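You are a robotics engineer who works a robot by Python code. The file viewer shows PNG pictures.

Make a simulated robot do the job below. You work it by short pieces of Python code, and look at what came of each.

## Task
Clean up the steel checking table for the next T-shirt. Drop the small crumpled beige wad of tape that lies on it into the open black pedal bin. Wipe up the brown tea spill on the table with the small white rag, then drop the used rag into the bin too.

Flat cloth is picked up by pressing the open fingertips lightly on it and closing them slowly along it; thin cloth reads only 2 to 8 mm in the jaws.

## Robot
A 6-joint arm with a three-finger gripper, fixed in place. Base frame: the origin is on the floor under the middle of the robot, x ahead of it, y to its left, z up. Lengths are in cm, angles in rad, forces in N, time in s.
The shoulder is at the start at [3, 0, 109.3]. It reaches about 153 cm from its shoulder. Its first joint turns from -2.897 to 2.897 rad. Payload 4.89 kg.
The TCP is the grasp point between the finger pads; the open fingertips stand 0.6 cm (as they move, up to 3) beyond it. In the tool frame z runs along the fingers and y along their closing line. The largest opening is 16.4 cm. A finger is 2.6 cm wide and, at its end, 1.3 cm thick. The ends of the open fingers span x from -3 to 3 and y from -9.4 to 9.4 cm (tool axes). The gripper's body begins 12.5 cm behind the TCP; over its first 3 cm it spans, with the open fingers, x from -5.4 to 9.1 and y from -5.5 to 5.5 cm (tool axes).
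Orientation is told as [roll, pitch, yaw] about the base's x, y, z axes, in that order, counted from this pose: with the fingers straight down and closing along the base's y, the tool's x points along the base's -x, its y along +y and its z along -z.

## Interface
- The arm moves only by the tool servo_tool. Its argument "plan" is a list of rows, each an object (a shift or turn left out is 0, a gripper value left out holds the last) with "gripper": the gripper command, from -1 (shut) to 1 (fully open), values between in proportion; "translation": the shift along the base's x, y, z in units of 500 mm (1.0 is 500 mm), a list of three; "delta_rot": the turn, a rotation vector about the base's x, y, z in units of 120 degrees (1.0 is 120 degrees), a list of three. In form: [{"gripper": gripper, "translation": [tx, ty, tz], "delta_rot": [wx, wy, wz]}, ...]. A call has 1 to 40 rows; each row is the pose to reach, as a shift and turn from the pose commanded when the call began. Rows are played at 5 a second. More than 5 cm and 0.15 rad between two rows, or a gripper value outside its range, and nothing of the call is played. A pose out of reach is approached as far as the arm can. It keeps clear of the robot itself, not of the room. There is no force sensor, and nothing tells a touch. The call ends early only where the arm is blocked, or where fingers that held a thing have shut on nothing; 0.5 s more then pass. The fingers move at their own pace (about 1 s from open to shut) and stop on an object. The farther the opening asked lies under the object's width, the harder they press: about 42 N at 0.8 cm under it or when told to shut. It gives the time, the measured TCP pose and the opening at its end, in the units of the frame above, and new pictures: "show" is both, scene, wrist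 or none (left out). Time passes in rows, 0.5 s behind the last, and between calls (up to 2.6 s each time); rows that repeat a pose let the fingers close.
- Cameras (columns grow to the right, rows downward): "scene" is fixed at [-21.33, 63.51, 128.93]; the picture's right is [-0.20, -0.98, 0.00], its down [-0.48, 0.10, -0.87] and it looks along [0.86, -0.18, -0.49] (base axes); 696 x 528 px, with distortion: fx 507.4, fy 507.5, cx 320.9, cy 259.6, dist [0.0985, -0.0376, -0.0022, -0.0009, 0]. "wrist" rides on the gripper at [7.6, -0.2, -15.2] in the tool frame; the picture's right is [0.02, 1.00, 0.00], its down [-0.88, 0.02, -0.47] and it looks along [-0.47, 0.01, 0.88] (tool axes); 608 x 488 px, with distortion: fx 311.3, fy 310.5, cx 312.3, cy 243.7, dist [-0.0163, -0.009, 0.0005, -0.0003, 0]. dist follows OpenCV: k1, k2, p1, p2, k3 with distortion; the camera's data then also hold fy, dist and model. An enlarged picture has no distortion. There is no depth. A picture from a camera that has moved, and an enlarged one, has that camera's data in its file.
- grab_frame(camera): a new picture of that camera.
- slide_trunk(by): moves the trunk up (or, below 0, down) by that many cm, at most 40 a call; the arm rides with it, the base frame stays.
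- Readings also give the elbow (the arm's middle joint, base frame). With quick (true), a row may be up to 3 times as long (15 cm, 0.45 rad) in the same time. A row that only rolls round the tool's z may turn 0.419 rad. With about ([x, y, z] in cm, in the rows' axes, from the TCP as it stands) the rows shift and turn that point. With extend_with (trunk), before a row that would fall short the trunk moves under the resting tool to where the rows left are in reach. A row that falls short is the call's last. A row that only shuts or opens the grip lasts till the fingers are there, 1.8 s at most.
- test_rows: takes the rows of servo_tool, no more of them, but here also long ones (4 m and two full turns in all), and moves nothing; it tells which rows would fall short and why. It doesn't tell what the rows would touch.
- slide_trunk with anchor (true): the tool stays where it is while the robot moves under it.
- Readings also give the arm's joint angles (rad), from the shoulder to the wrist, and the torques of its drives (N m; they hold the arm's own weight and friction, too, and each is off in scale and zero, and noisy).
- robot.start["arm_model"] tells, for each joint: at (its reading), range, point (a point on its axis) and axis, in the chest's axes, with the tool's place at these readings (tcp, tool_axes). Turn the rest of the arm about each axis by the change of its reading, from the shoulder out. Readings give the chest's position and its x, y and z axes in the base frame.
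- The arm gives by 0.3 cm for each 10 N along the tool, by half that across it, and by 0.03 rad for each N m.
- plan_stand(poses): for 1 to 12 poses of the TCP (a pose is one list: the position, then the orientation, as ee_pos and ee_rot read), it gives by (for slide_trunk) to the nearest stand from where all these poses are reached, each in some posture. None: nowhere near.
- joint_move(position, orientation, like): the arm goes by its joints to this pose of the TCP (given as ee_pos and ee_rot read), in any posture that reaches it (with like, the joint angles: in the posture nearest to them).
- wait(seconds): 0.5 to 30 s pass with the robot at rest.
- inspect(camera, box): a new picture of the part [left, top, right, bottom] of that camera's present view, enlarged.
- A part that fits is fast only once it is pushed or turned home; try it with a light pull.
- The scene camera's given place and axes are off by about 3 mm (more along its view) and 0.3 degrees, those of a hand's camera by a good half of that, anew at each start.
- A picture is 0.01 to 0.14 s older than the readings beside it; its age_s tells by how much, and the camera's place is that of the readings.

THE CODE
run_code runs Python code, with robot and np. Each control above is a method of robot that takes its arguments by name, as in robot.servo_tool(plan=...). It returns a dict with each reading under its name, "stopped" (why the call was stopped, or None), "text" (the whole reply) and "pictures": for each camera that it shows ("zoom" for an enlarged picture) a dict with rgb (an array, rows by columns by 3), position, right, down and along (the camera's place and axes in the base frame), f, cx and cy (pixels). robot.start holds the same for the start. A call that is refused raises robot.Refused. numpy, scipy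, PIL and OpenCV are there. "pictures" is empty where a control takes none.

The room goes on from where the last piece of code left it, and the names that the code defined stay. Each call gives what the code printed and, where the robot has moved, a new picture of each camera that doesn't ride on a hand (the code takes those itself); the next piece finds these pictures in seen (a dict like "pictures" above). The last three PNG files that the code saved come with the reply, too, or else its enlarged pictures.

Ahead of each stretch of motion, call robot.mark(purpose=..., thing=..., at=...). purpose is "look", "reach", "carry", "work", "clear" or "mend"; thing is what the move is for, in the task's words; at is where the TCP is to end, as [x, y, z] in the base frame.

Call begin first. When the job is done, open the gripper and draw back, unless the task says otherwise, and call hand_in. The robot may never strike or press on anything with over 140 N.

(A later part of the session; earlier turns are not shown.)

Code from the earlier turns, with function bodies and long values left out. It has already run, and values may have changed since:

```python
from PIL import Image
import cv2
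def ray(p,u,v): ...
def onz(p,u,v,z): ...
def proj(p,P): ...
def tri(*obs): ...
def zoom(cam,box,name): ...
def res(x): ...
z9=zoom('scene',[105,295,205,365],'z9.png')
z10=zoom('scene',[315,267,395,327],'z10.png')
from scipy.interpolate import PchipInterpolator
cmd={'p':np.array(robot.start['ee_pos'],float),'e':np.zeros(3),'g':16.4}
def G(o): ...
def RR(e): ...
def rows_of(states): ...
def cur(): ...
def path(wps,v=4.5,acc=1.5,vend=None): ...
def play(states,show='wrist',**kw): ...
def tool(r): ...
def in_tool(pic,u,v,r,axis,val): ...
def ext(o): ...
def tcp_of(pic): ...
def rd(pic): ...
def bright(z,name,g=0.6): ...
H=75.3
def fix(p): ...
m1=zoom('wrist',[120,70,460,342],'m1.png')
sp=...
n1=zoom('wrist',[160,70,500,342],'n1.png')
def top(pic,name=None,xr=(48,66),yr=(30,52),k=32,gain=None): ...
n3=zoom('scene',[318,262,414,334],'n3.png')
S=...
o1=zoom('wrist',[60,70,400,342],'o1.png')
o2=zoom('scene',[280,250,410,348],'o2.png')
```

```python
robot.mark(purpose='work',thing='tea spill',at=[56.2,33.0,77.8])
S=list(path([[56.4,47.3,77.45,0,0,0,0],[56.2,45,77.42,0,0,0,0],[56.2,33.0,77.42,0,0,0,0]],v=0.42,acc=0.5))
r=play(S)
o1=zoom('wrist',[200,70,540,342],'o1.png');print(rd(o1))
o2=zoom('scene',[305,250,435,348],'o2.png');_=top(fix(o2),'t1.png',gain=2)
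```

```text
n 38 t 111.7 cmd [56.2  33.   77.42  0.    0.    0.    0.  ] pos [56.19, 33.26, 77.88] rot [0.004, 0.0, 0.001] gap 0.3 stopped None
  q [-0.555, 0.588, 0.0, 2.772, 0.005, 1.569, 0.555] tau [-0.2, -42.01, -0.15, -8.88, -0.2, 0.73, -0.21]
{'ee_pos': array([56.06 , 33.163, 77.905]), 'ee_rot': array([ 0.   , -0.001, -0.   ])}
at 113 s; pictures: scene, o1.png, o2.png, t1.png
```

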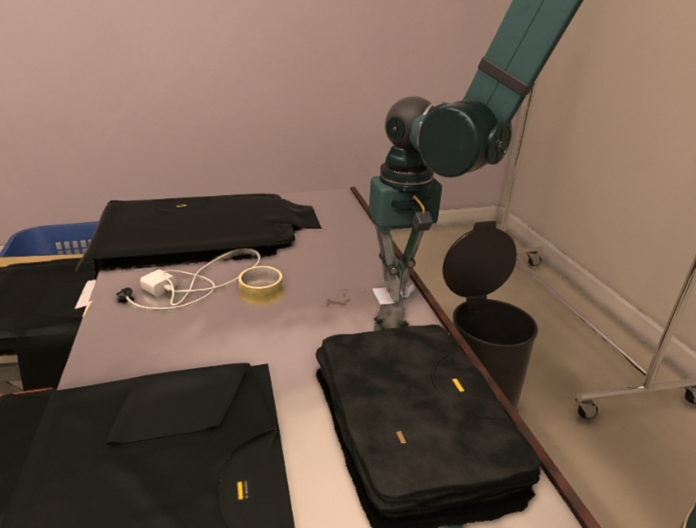

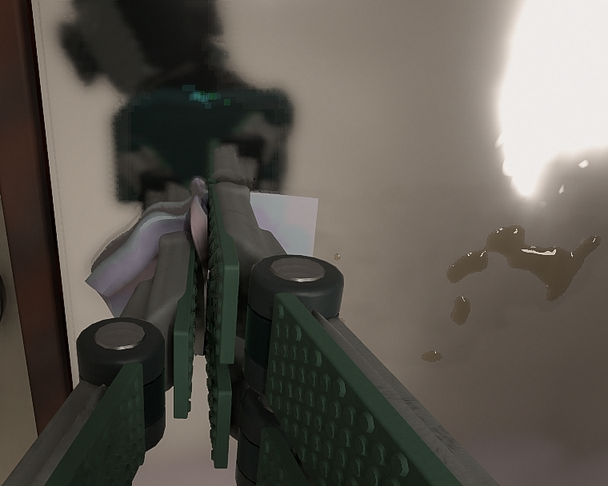

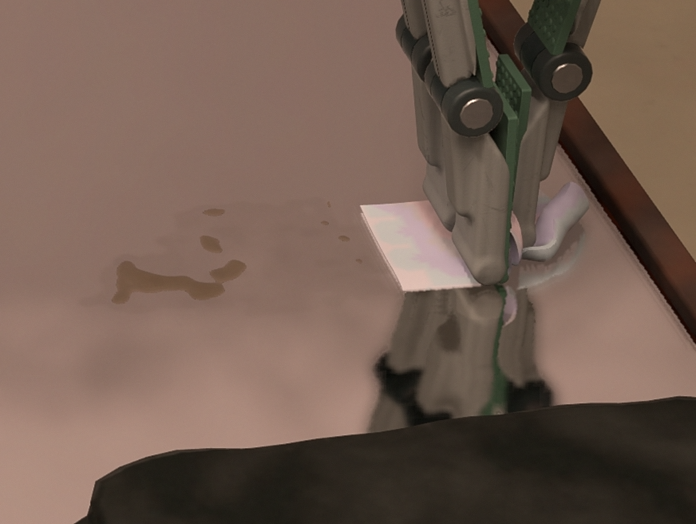

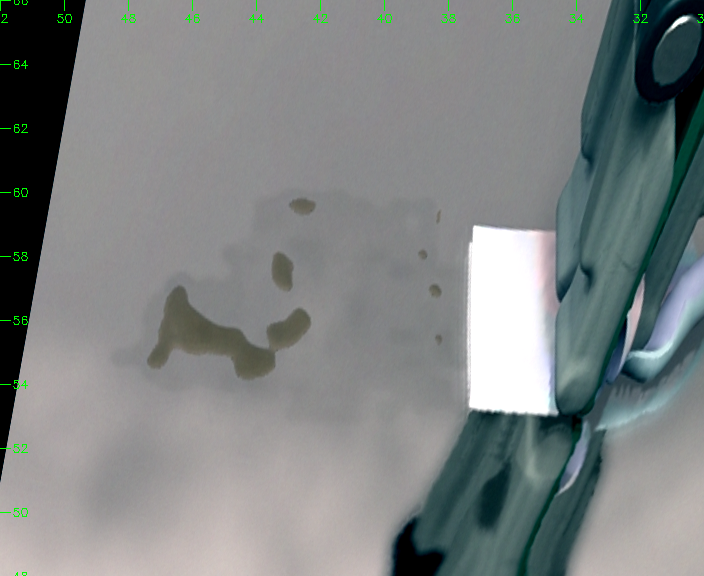

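```python
robot.mark(purpose='work',thing='tea spill',at=[55.6,48.0,77.8])
Z=77.42
S=list(path([[57.6,35,Z,0,0,0,0],[57.9,41,Z,0,0,0,0],[57.0,44.0,Z,0,0,0,0],[55.8,46.2,Z,0,0,0,0],[55.4,47.6,Z,0,0,0,0]],v=0.42,acc=0.5))
r=play(S,show='none')
robot.mark(purpose='work',thing='tea spill',at=[55.0,33.0,77.8])
S=list(path([[55.0,45,Z,0,0,0,0],[55.0,33,Z,0,0,0,0]],v=0.42,acc=0.5))
r=play(S)
o1=zoom('wrist',[220,70,560,342],'o1.png');print(rd(o1))
o2=zoom('scene',[295,250,425,348],'o2.png');_=top(fix(o2),'t1.png',gain=3)
```

```text
n 38 t 114.9 cmd [55.4  47.6  77.42  0.    0.    0.    0.  ] pos [56.5, 33.63, 77.99] rot [-0.004, 0.001, -0.002] gap 0.3 stopped stopped in row 3: the arm was blocked; the commanded pose is now the measured one
  q [-0.56, 0.592, 0.0, 2.763, -0.002, 1.574, 0.562] tau [0.34, -43.95, -0.47, -10.73, 0.0, 0.19, -0.23]
n 36 t 118.7 cmd [55.   33.   77.42  0.    0.    0.    0.  ] pos [56.03, 29.31, 78.08] rot [0.055, 0.006, -0.001] gap 0.23 stopped stopped in row 16: the arm was blocked; the commanded pose is now the measured one
  q [-0.48, 0.569, 0.0, 2.803, 0.051, 1.55, 0.482] tau [3.33, -45.9, 0.13, -8.62, -1.36, 1.97, -0.24]
{'ee_pos': array([55.948, 29.463, 78.128]), 'ee_rot': array([0.055, 0.002, 0.001])}
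at 119 s; pictures: scene, o1.png, o2.png, t1.png
```

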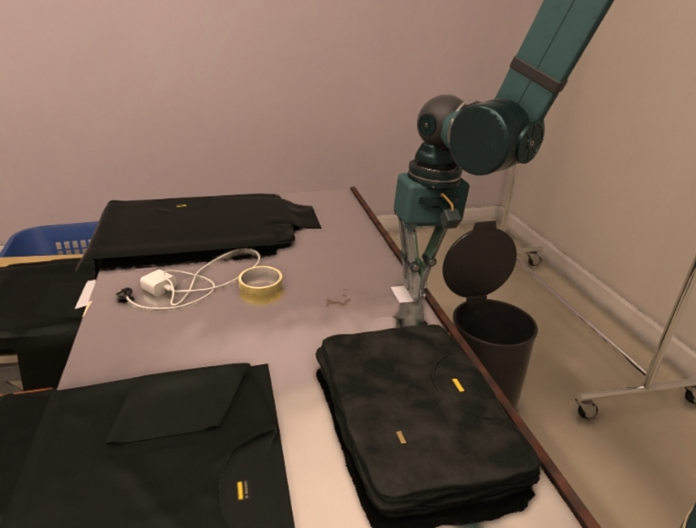

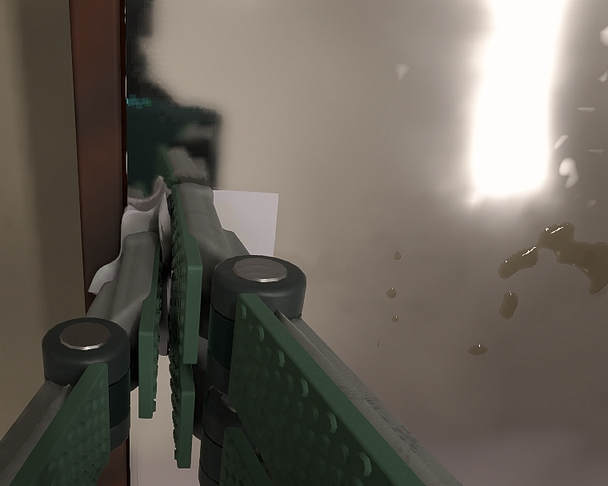

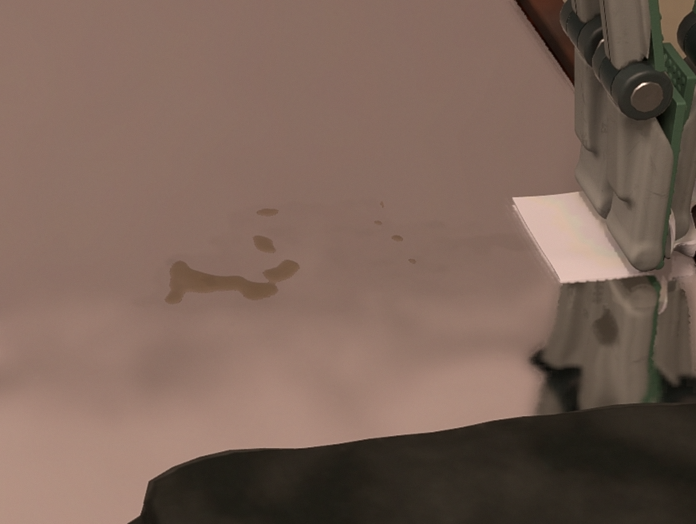

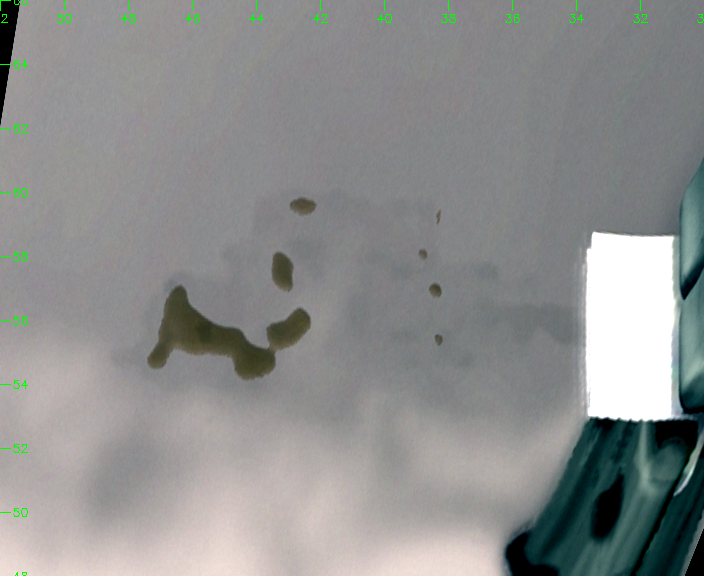

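```python
def play(states,show='wrist',**kw):
    r=robot.servo_tool(plan=rows_of(states),show=show,**kw)
    s=np.array(states[-1],float)
    print('n',len(states),'t',r['time'],'cmd',s,'pos',r['ee_pos'],'rot',r['ee_rot'],'gap',r['finger_gap'],'stopped',r['stopped'])
    print('  q',r['joint angles'],'tau',r['joint torques'])
    if r['stopped']: cmd.update(p=np.array(r['ee_pos'],float),e=np.array(r['ee_rot'],float))
    else: cmd.update(p=s[:3].copy(),e=s[3:6].copy(),g=float(s[6]))
    return r
cmd.update(p=np.array([55.99,29.3,78.1]),e=np.array([0.055,0.004,0.0]),g=0.0)
robot.mark(purpose='work',thing='tea spill',at=[55.5,47.4,77.8])
Z=77.5
lead=[[56.1,29.9,78.0,0.035,0.003,0,0],[56.4,31.0,77.85,0.015,0.001,0,0],[56.9,32.4,77.7,0,0,0,0],[57.4,33.8,77.6,0,0,0,0],[57.7,34.9,77.55,0,0,0,0]]
def stroke(pts,step,z):
    W=np.array(pts,float);t=np.r_[0,np.cumsum(np.linalg.norm(np.diff(W,axis=0),axis=1))]
    n=int(np.ceil(t[-1]/step));return [[x,y,z,0,0,0,0] for x,y in PchipInterpolator(t,W)(np.linspace(0,t[-1],n+1)[1:])]
S=lead+stroke([[57.7,34.9],[57.9,37],[57.9,41.5],[57.0,44.0],[55.8,46.0],[55.5,47.4]],0.42,Z)
r=play(S)
o1=zoom('wrist',[60,70,400,342],'o1.png');print(rd(o1))
o2=zoom('scene',[295,250,425,348],'o2.png');_=top(fix(o2),'t1.png',gain=3)
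```

```text
n 37 t 126.9 cmd [55.5 47.4 77.5  0.   0.   0.   0. ] pos [55.65, 47.17, 77.85] rot [-0.008, -0.002, -0.007] gap 0.23 stopped None
  q [-0.733, 0.654, 0.0, 2.67, -0.007, 1.578, 0.737] tau [-1.04, -44.0, -1.0, -12.53, 0.3, 0.11, -0.24]
{'ee_pos': array([55.675, 47.168, 77.912]), 'ee_rot': array([-0.01 , -0.   , -0.003])}
at 128 s; pictures: scene, o1.png, o2.png, t1.png
```

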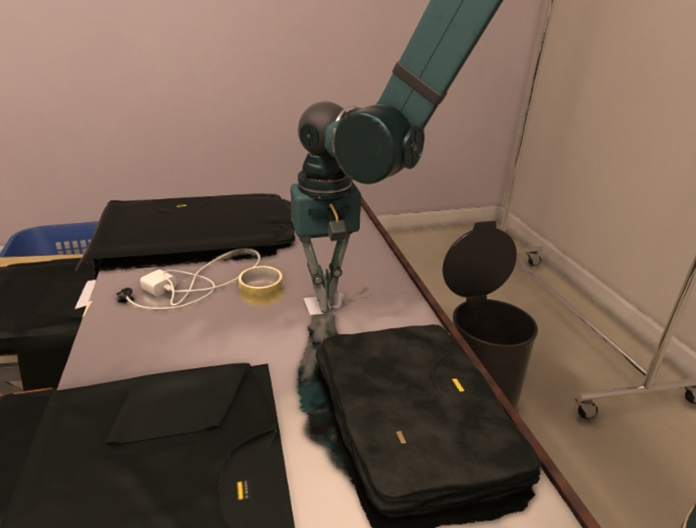

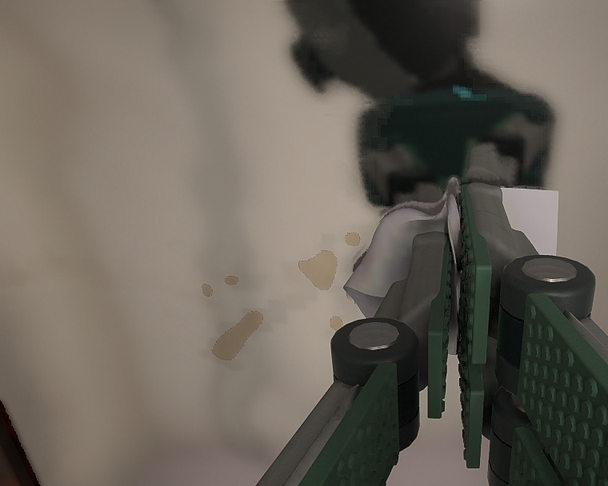

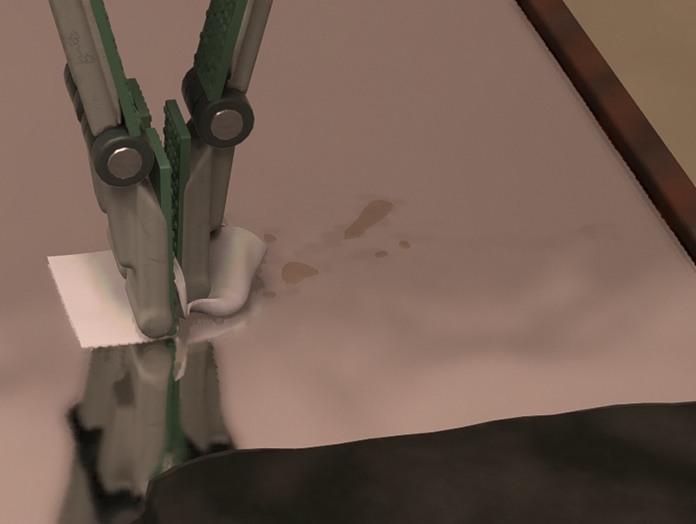

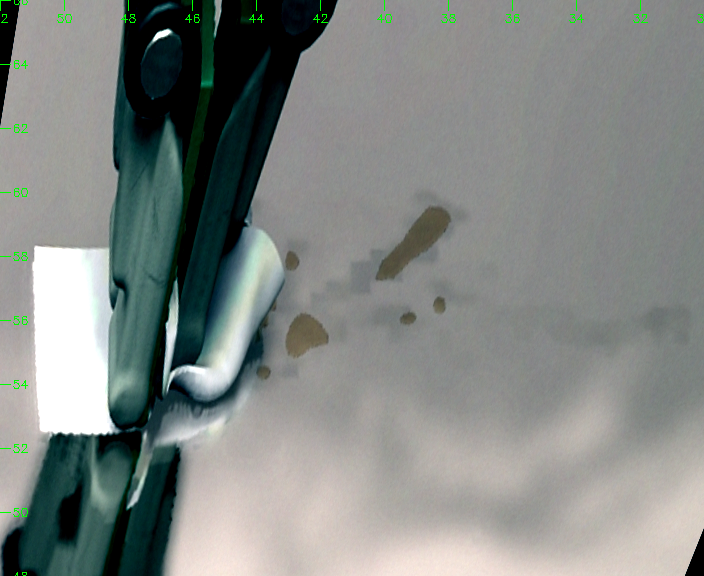

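```python
robot.mark(purpose='work',thing='tea spill',at=[57.6,33.5,77.8])
S=stroke([[55.5,47.4],[55.7,45],[55.9,40.5],[57.5,37.3],[57.6,33.5]],0.37,77.55)
S[0][2]=77.62;S[1][2]=77.62;S[2][2]=77.6
r=play(S)
o1=zoom('wrist',[220,70,560,342],'o1.png');print(rd(o1))
o2=zoom('scene',[295,250,425,348],'o2.png');_=top(fix(o2),'t1.png',gain=3)
```

```text
n 39 t 136.3 cmd [57.6  33.5  77.55  0.    0.    0.    0.  ] pos [57.63, 33.28, 77.89] rot [-0.005, 0.0, -0.005] gap 0.23 stopped None
  q [-0.548, 0.599, 0.0, 2.752, -0.003, 1.574, 0.552] tau [-1.3, -41.03, -0.75, -10.26, -0.09, 0.3, -0.18]
{'ee_pos': array([57.6  , 33.416, 77.83 ]), 'ee_rot': array([-0.005, -0.001, -0.002])}
at 138 s; pictures: scene, o1.png, o2.png, t1.png
```

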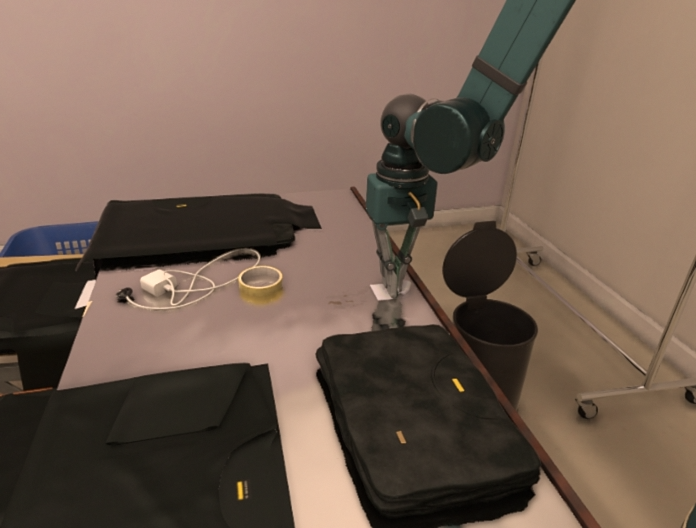

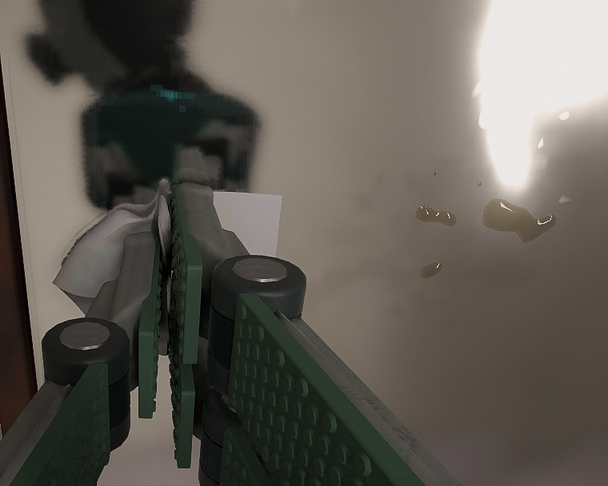

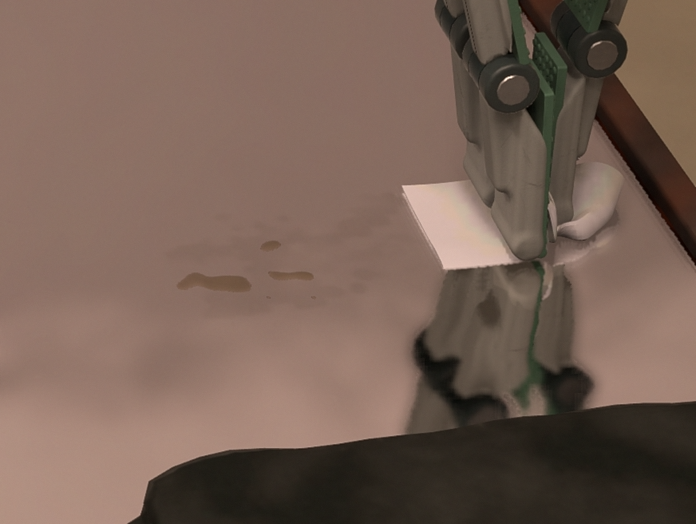

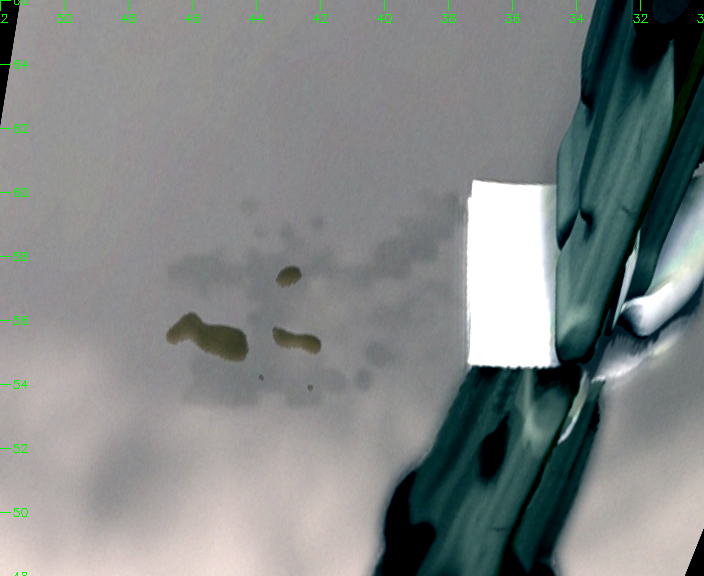

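```python
robot.mark(purpose='work',thing='tea spill',at=[56.6,46.6,77.8])
S=[[57.5,34.3,77.62,0,0,0,0],[57.35,35.4,77.6,0,0,0,0],[57.2,36.5,77.56,0,0,0,0],[57.1,37.5,77.54,0,0,0,0],[57.0,38.2,77.52,0,0,0,0]]+stroke([[57.0,38.2],[57.0,45.5],[56.6,46.6]],0.3,77.52)
r=play(S,show='none')
if not r['stopped']:
    robot.mark(purpose='work',thing='tea spill',at=[54.5,35,77.8])
    S=stroke([[56.6,46.6],[55.2,46.9],[53.9,45.7],[53.8,39.5]],0.3,77.55)+[[53.8,38.9,77.55,0,0,0,0],[53.9,38,77.58,0,0,0,0],[54.1,37,77.6,0,0,0,0],[54.3,36,77.62,0,0,0,0],[54.5,35.2,77.65,0,0,0,0]]
    r=play(S)
o1=zoom('wrist',[220,70,560,342],'o1.png');print(rd(o1))
o2=zoom('scene',[295,250,425,348],'o2.png');_=top(fix(o2),'t1.png',gain=3)
```

```text
n 34 t 141.0 cmd [56.6  46.6  77.52  0.    0.    0.    0.  ] pos [56.98, 39.13, 77.85] rot [-0.01, -0.001, -0.009] gap 0.23 stopped stopped in row 11: the arm was blocked; the commanded pose is now the measured one
  q [-0.63, 0.62, 0.0, 2.719, -0.009, 1.578, 0.639] tau [-0.68, -48.93, -0.54, -13.47, 0.05, 0.65, -0.14]
{'ee_pos': array([56.937, 39.09 , 78.038]), 'ee_rot': array([-0.012, -0.002, -0.006])}
at 142 s; pictures: scene, o1.png, o2.png, t1.png
```

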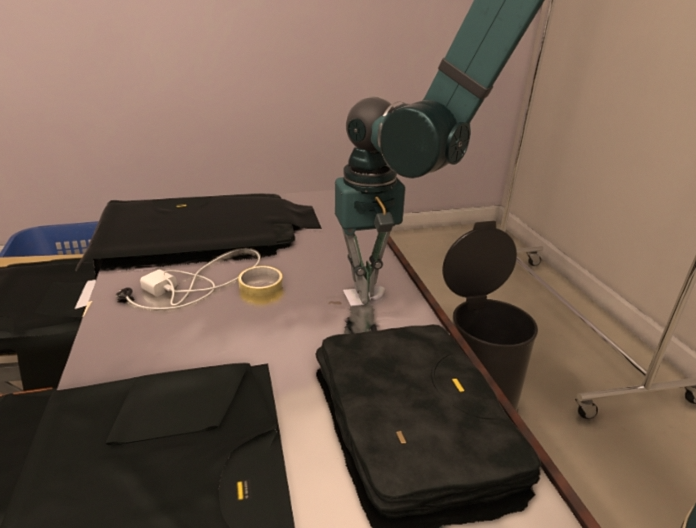

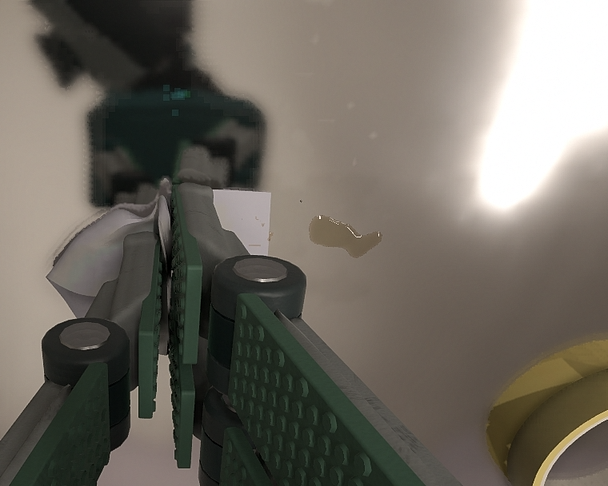

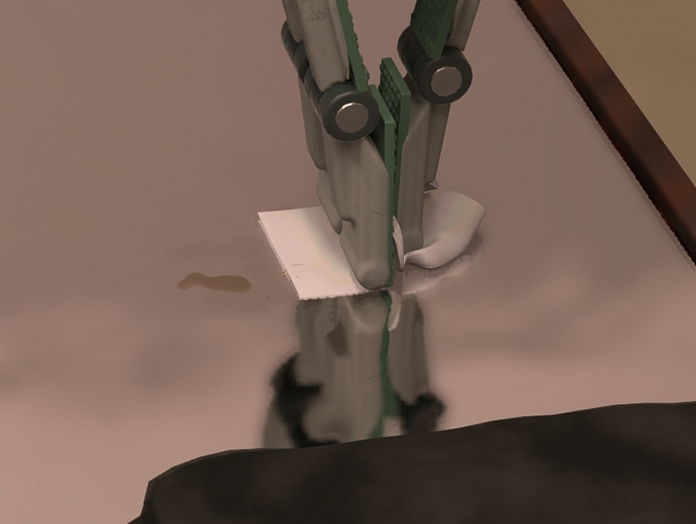

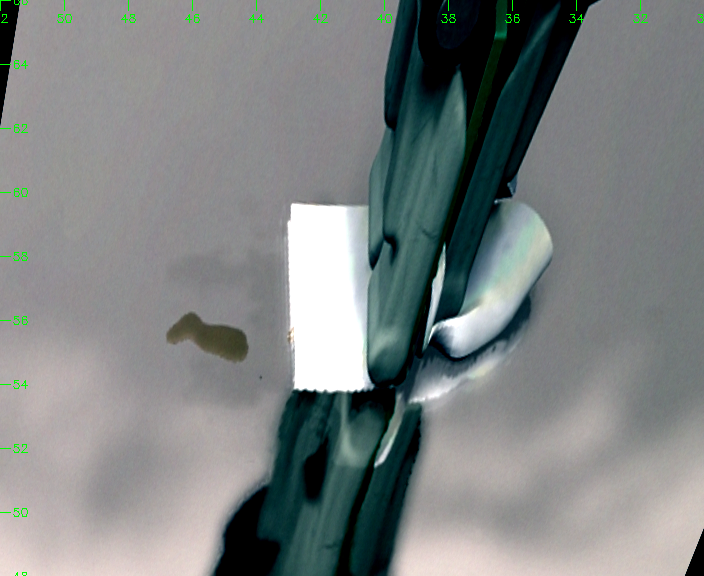

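```python
robot.mark(purpose='work',thing='tea spill',at=[53.8,43,77.8])
S=stroke([[56.98,39.13],[57.0,45.3],[56.5,46.5],[55.2,46.8],[53.9,45.7],[53.8,42.5]],0.37,77.63)
r=play(S,show='none')
if not r['stopped']:
    robot.mark(purpose='work',thing='tea spill',at=[55,35,77.8])
    S=stroke([[53.8,42.5],[54.0,39],[55,35]],0.4,77.63)
    r=play(S)
o1=zoom('wrist',[220,70,560,342],'o1.png');print(rd(o1))
o2=zoom('scene',[295,250,425,348],'o2.png');_=top(fix(o2),'t1.png',gain=3)
```

```text
n 38 t 149.6 cmd [53.8  42.5  77.63  0.    0.    0.    0.  ] pos [53.8, 42.52, 77.87] rot [-0.003, -0.001, 0.003] gap 0.23 stopped None
  q [-0.696, 0.614, 0.0, 2.726, 0.0, 1.573, 0.695] tau [-1.15, -41.92, -0.89, -9.92, 0.05, 0.63, -0.29]
n 20 t 154.4 cmd [55.   35.   77.63  0.    0.    0.    0.  ] pos [54.89, 34.85, 77.91] rot [-0.003, -0.001, 0.003] gap 0.23 stopped None
  q [-0.592, 0.588, 0.0, 2.77, 0.0, 1.573, 0.59] tau [-1.71, -36.78, -0.6, -7.25, 0.1, 0.63, -0.09]
{'ee_pos': array([54.937, 35.081, 77.953]), 'ee_rot': array([-0.004, -0.002,  0.004])}
at 156 s; pictures: scene, o1.png, o2.png, t1.png
```

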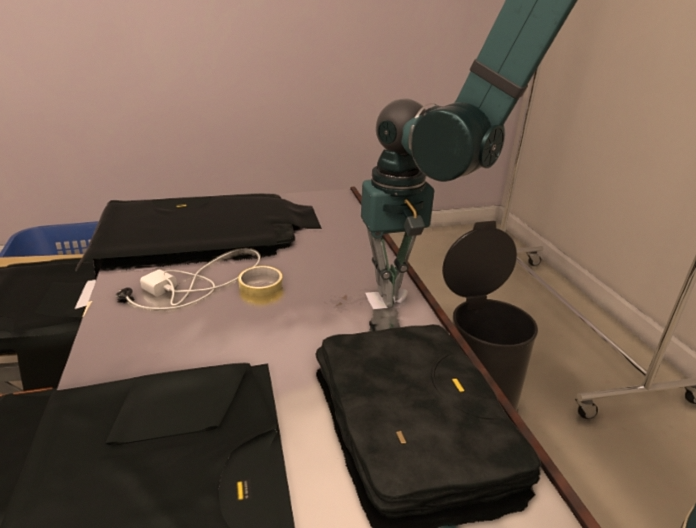

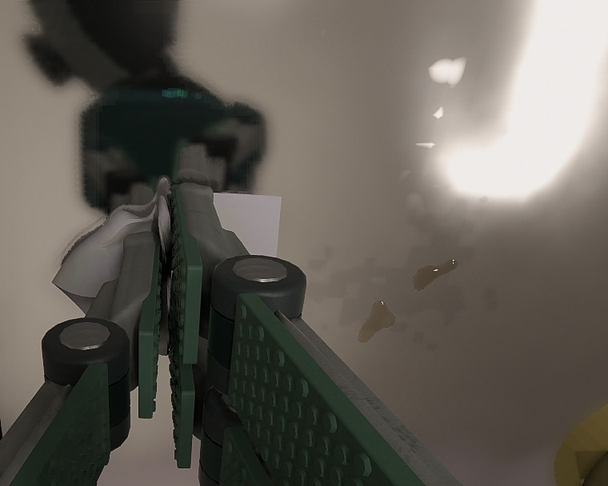

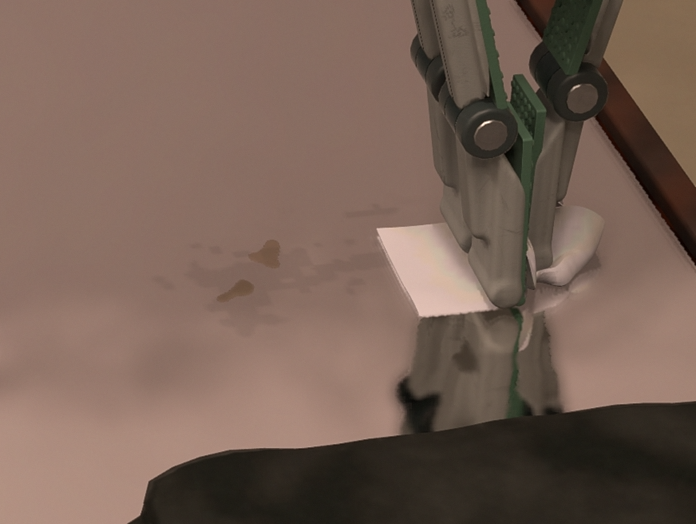

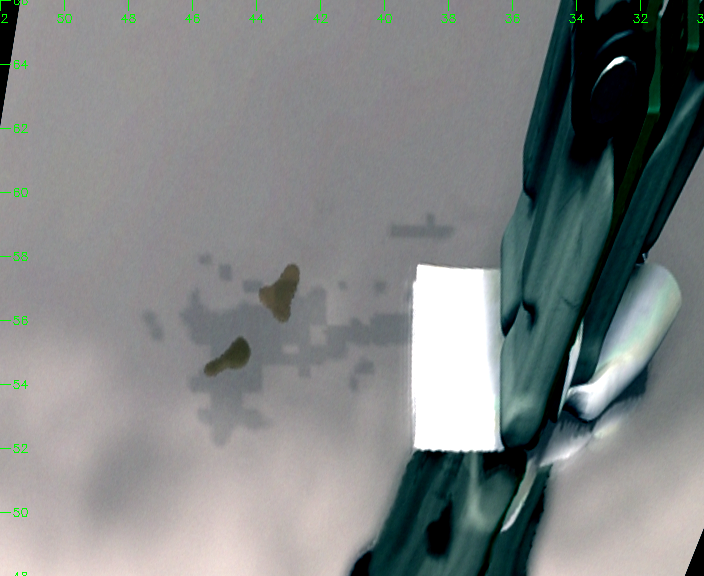

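```python
robot.mark(purpose='work',thing='tea spill',at=[55.7,42.3,77.8])
c=np.array([55.7,42.4]);Z=77.6
circ=[c+[1.5*np.cos(a),1.2*np.sin(a)] for a in np.arange(0,7*np.pi+.01,np.pi/6)]
S=stroke([[55,35],[56.5,39]]+circ+[[54.8,39],[55.8,35]],0.65,Z)
print(len(S))
k=len(S)//2
r=play(S[:k],show='none')
if not r['stopped']:
    robot.mark(purpose='work',thing='tea spill',at=[55.8,35,77.8])
    r=play(S[k:])
o1=zoom('wrist',[220,70,560,342],'o1.png');print(rd(o1))
o2=zoom('scene',[295,250,425,348],'o2.png');_=top(fix(o2),'t1.png',gain=3)
```

```text
69
n 34 t 164.1 cmd [55.29  41.256 77.6    0.     0.     0.     0.   ] pos [55.22, 41.39, 77.9] rot [-0.003, 0.001, 0.003] gap 0.23 stopped None
  q [-0.67, 0.62, 0.0, 2.723, 0.0, 1.573, 0.668] tau [0.56, -43.89, 0.17, -11.43, -0.21, 0.3, -0.26]
n 35 t 171.9 cmd [55.8 35.  77.6  0.   0.   0.   0. ] pos [55.79, 35.06, 78.06] rot [-0.003, -0.001, 0.003] gap 0.23 stopped None
  q [-0.586, 0.593, 0.0, 2.761, -0.002, 1.573, 0.585] tau [-0.99, -39.02, -0.6, -7.99, 0.01, 0.52, -0.19]
{'ee_pos': array([55.723, 35.144, 78.148]), 'ee_rot': array([-0.003, -0.004,  0.002])}
at 174 s; pictures: scene, o1.png, o2.png, t1.png
```

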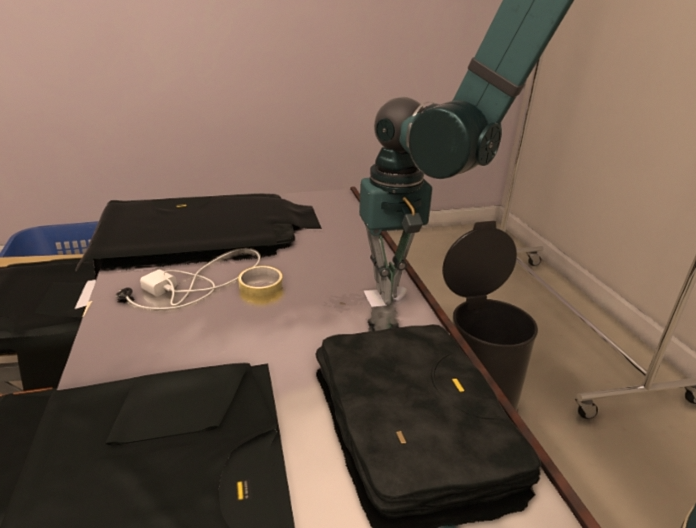

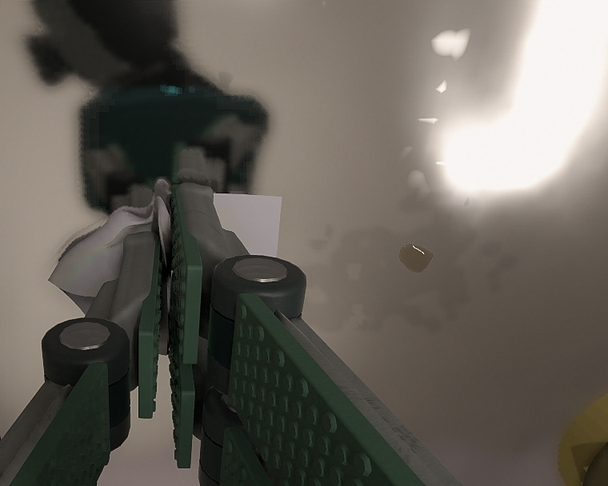

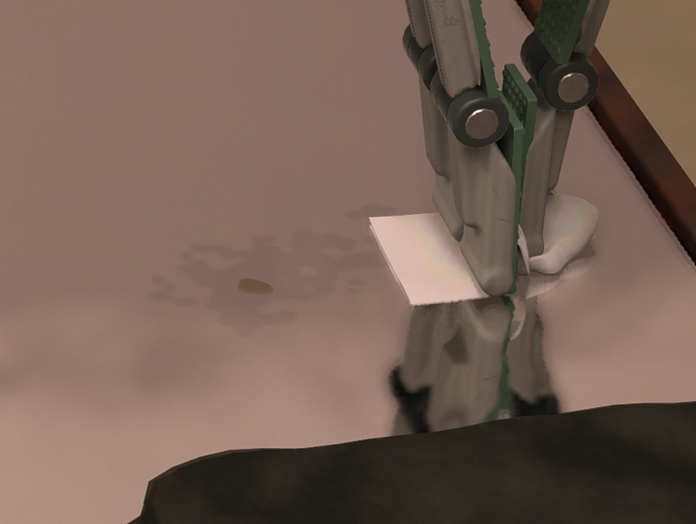

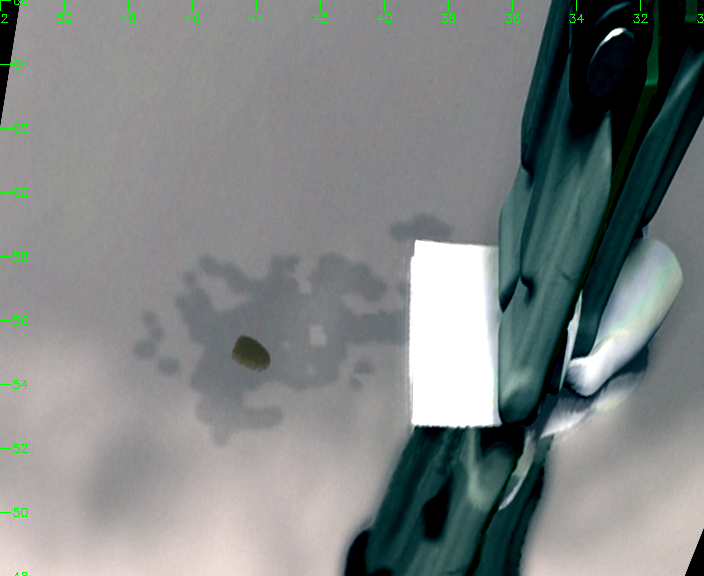

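```python
robot.mark(purpose='work',thing='tea spill',at=[55.0,44.0,77.8])
c=np.array([55.0,43.9]);Z=77.58
circ=[c+[1.9*np.cos(a),0.8*np.sin(a)] for a in np.arange(0,5*np.pi+.01,np.pi/6)]
S=stroke([[55.8,35],[56.6,39.5]],1.1,77.65)+stroke([[56.6,39.5]]+circ+[[53.5,40]],0.55,Z)+stroke([[53.5,40],[54.5,36]],1.0,77.65)
print(len(S))
k=len(S)//2
r=play(S[:k],show='none')
if not r['stopped']:
    robot.mark(purpose='work',thing='tea spill',at=[54.5,36,77.8])
    r=play(S[k:])
o1=zoom('wrist',[220,70,560,342],'o1.png');print(rd(o1))
o2=zoom('scene',[295,250,425,348],'o2.png');_=top(fix(o2),'t1.png',gain=3)
```

```text
65
n 32 t 181.1 cmd [55.521 44.662 77.58   0.     0.     0.     0.   ] pos [55.71, 44.6, 77.83] rot [-0.005, -0.003, 0.003] gap 0.23 stopped None
  q [-0.703, 0.639, 0.0, 2.693, -0.003, 1.571, 0.703] tau [-2.75, -42.33, 0.24, -5.65, 0.53, 0.47, -0.23]
n 33 t 188.4 cmd [54.5  36.   77.65  0.    0.    0.    0.  ] pos [54.43, 35.94, 78.09] rot [-0.001, -0.001, 0.003] gap 0.23 stopped None
  q [-0.611, 0.588, 0.0, 2.768, 0.0, 1.573, 0.609] tau [-0.85, -41.95, -0.6, -9.44, 0.04, 0.29, -0.25]
{'ee_pos': array([54.397, 36.032, 78.025]), 'ee_rot': array([-0.003, -0.002,  0.004])}
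at 190 s; pictures: scene, o1.png, o2.png, t1.png
```

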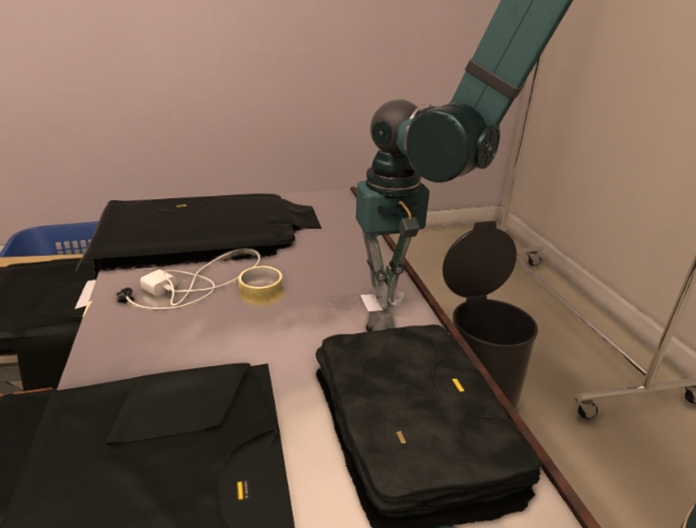

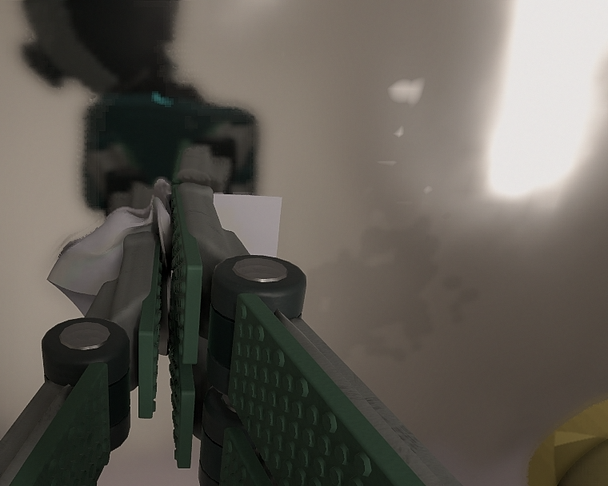

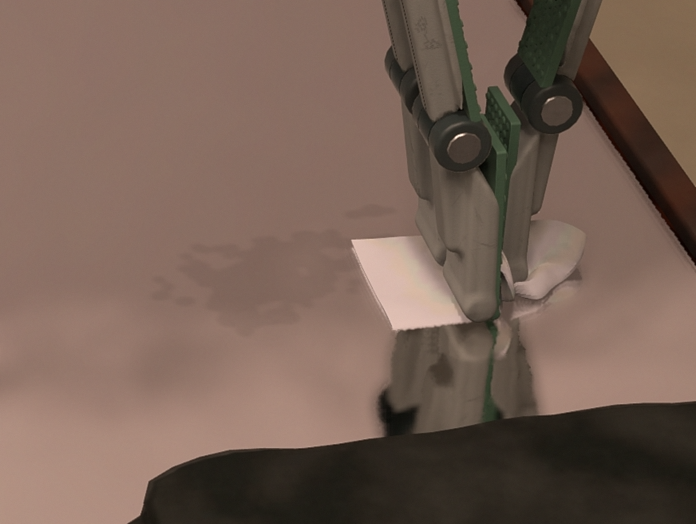

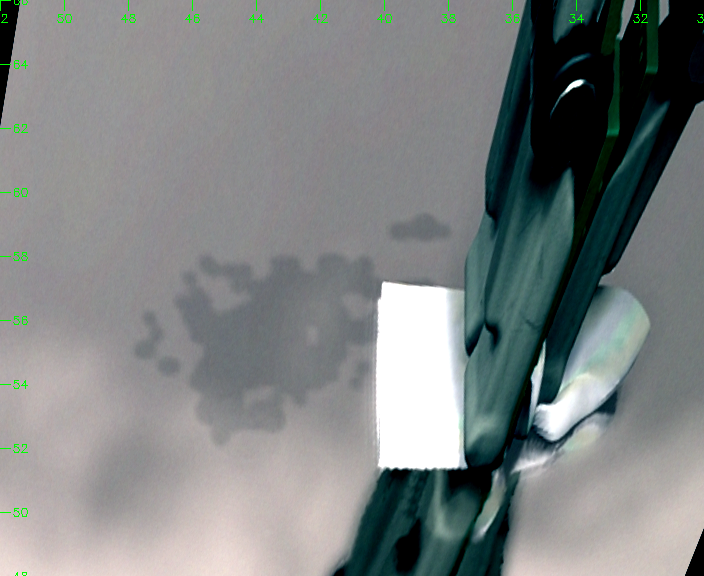

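```python
def samp(im,x,y,k=32,xr=(48,66),yr=(30,52),w=5):
    i=int((xr[1]-x)*k);j=int((yr[1]-y)*k);return im[i-w:i+w+1,j-w:j+w+1].reshape(-1,3).mean(0)
A=top(fix(o2)).astype(float);B=top(fix(z10)).astype(float);C=top(fix(n3)).astype(float)
print('tea/dry',samp(B,56.5,41)/samp(B,60,46))
print('first trace/dry',samp(C,55,41.2)/samp(C,60,46), samp(C,58.5,41.2)/samp(C,60,46))
for q in [(55,44.2),(56.8,43.3),(55,45.5),(56,41.2),(57.5,41.5),(53,45.2),(58.8,38.8)]: print(q,samp(A,*q)/samp(A,60,46))
p1=zoom('scene',[318,272,412,332],'p1.png')
p2=zoom('wrist',[380,170,520,282],'p2.png')
```

```text
tea/dry [0.757 0.675 0.506]
first trace/dry [0.929 0.928 0.916] [0.927 0.924 0.914]
(55, 44.2) [0.916 0.925 0.919]
(56.8, 43.3) [0.911 0.918 0.915]
(55, 45.5) [0.924 0.929 0.929]
(56, 41.2) [0.924 0.932 0.928]
(57.5, 41.5) [0.929 0.938 0.936]
(53, 45.2) [0.988 0.999 0.998]
(58.8, 38.8) [0.907 0.912 0.908]
at 194 s; pictures: p1.png, p2.png
```

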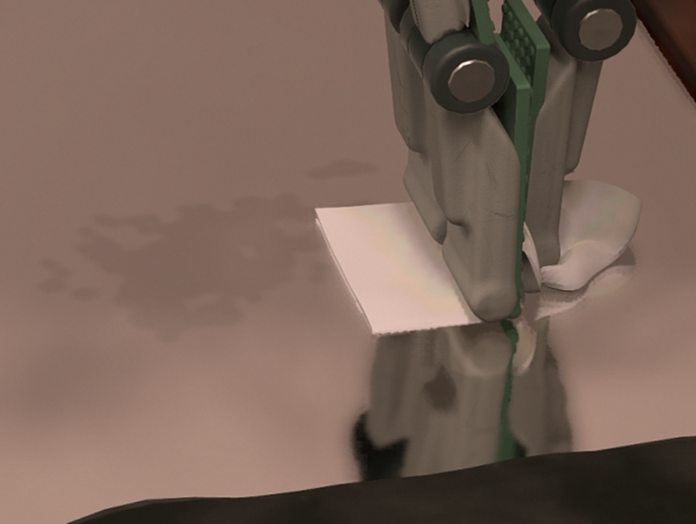

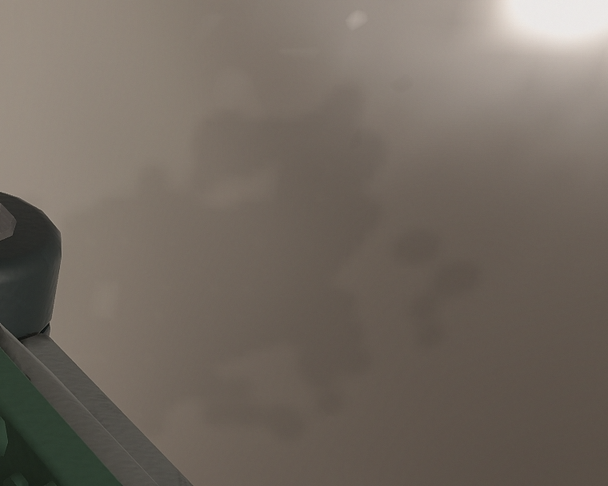

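```python
q1=zoom('scene',[352,278,416,326],'q1.png')
q2=zoom('wrist',[235,145,395,273],'q2.png');bright(q2,'q2.png',0.8)
def px(pic,u,v,w=4): return pic['rgb'][v-w:v+w+1,u-w:u+w+1].reshape(-1,3).mean(0)
print('dry',px(z9,350,260),px(z9,600,150))
print('t98',px(n3,420,305),px(n3,200,120))
print('now',px(p1,380,290),px(p1,440,290),px(p1,200,120))
o3=zoom('scene',[295,250,425,348],'tmp.jpg');A=top(fix(o3),'t1.png',gain=3).astype(float)
for q in [(55,44.2),(56.8,43.3),(55,45.5),(56,41.2),(57.5,41.5),(58.8,38.8)]: print(q,samp(A,*q)/samp(A,60,46))
```

```text
dry [241.432 206.938 193.   ] [148.605 119.568 107.259]
t98 [217.765 186.556 174.617] [136.531 108.765  97.852]
now [215.457 184.704 172.333] [200.358 180.296 160.284] [135.63  108.296  96.864]
(55, 44.2) [0.915 0.924 0.921]
(56.8, 43.3) [0.916 0.917 0.917]
(55, 45.5) [0.929 0.928 0.932]
(56, 41.2) [0.926 0.928 0.931]
(57.5, 41.5) [0.932 0.937 0.94 ]
(58.8, 38.8) [0.91  0.913 0.912]
at 199 s; pictures: q1.png, q2.png, t1.png
```

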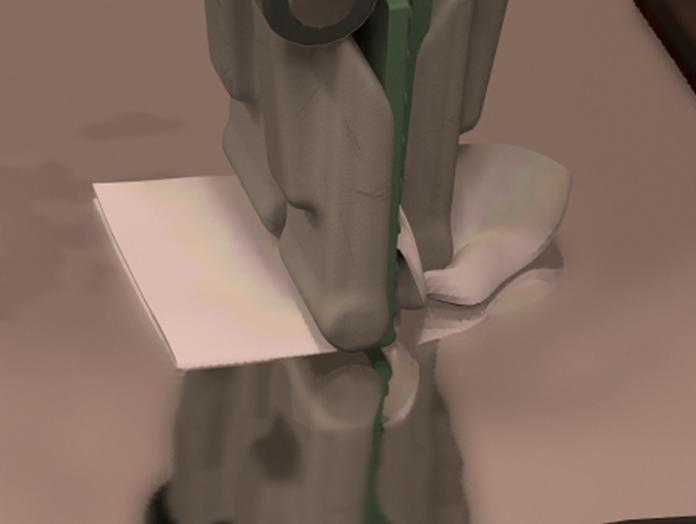

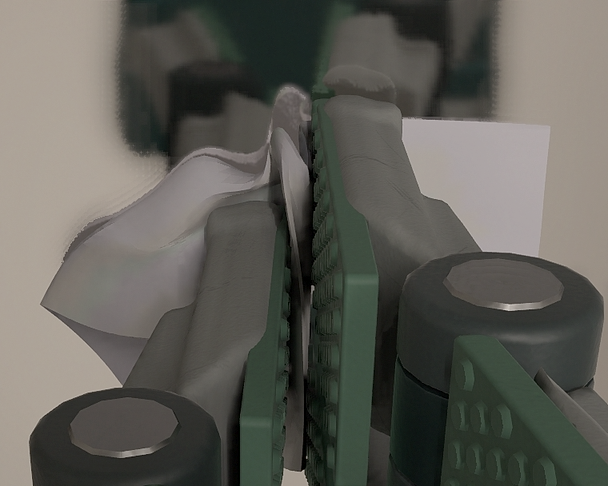

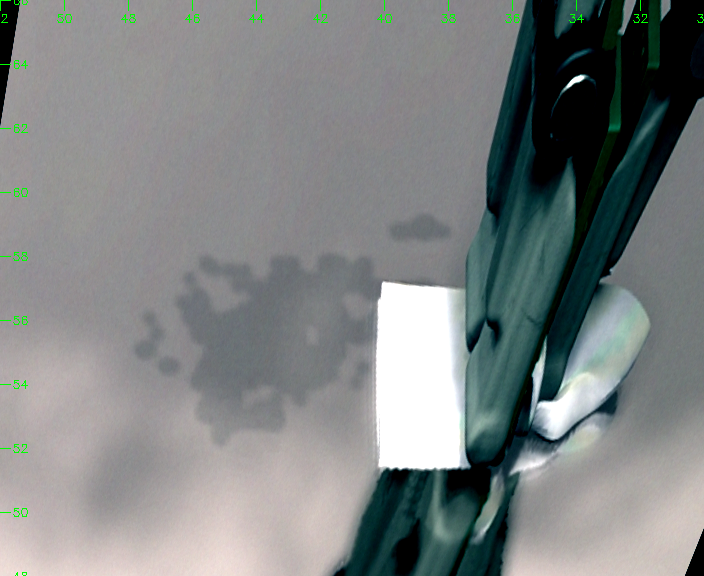

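```python
robot.mark(purpose='carry',thing='used rag',at=[92.5,-14.9,41])
r=play(path([[54.6,35.6,80.5,0,0,0,0],[57,31,86,0,0,0,0]],v=3,acc=0.8,vend=1.5))
o1=zoom('wrist',[240,40,560,296],'o1.png');print(rd(o1))
o2=zoom('scene',[300,245,440,350],'o2.png');_=top(fix(o2),'t1.png',gain=3,yr=(26,52),k=27)
```

```text
n 7 t 201.2 cmd [57. 31. 86.  0.  0.  0.  0.] pos [57.13, 30.96, 85.85] rot [-0.003, -0.001, 0.003] gap 0.23 stopped None
  q [-0.522, 0.436, 0.0, 2.618, -0.002, 1.573, 0.52] tau [-1.03, -41.57, -0.64, -15.45, -0.01, 0.52, -0.18]
{'ee_pos': array([57.038, 31.024, 85.919]), 'ee_rot': array([-0.003,  0.   ,  0.002])}
at 202 s; pictures: scene, o1.png, o2.png, t1.png
```

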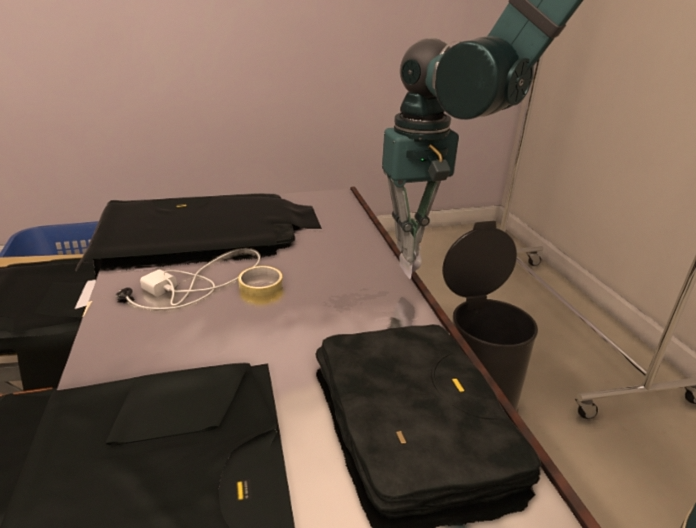

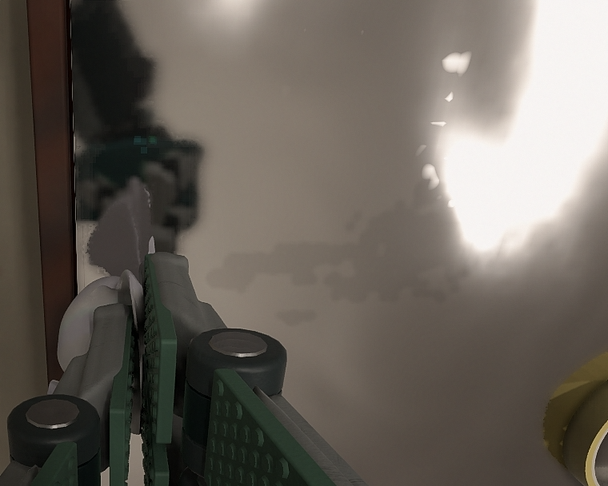

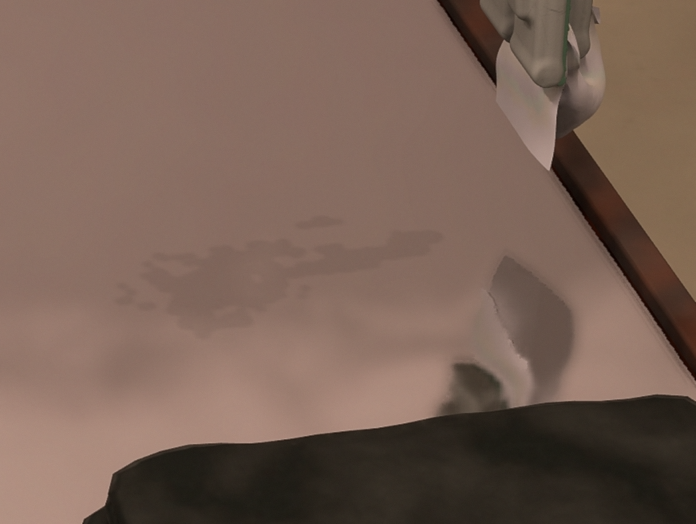

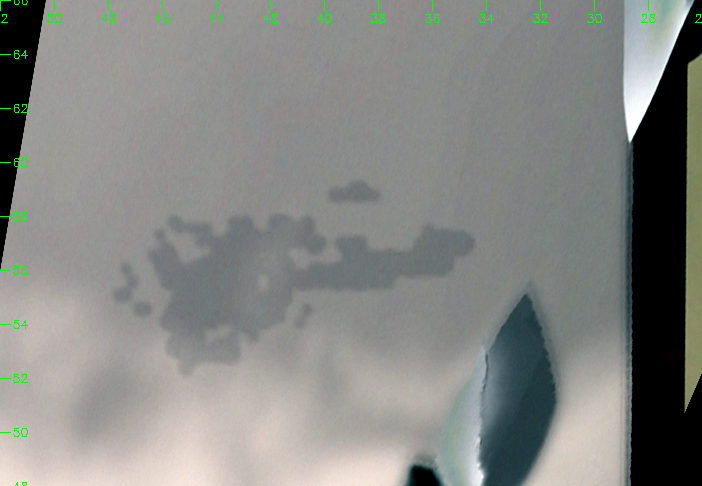

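```python
robot.mark(purpose='work',thing='tea spill',at=[55.2,49,77.9])
lead=[[56.9,30.8,84.6,0,0,0,0],[56.7,30.6,82.7,0,0,0,0],[56.6,30.9,81.0,0,0,0,0],[56.5,31.8,79.8,0,0,0,0],[56.5,32.9,78.9,0,0,0,0],[56.5,33.9,78.2,0,0,0,0],[56.5,34.6,77.85,0,0,0,0]]
S=lead+stroke([[56.5,34.6],[56.6,38.5],[55.4,43],[55.2,49]],0.45,77.68)
print(len(S))
r=play(S)
o1=zoom('wrist',[60,70,400,342],'o1.png');print(rd(o1))
o2=zoom('scene',[285,245,425,350],'o2.png');_=top(fix(o2),'t1.png',gain=3,yr=(26,52),k=27)
```

```text
40
n 40 t 210.2 cmd [55.2  49.   77.68  0.    0.    0.    0.  ] pos [55.26, 48.94, 78.08] rot [-0.008, 0.001, -0.001] gap 0.23 stopped None
  q [-0.754, 0.66, 0.0, 2.656, -0.005, 1.578, 0.754] tau [-2.34, -46.23, -0.49, -13.44, 0.48, -0.99, -0.29]
{'ee_pos': array([55.153, 49.029, 78.067]), 'ee_rot': array([-0.009,  0.   ,  0.002])}
at 210 s; pictures: scene, o1.png, o2.png, t1.png
```

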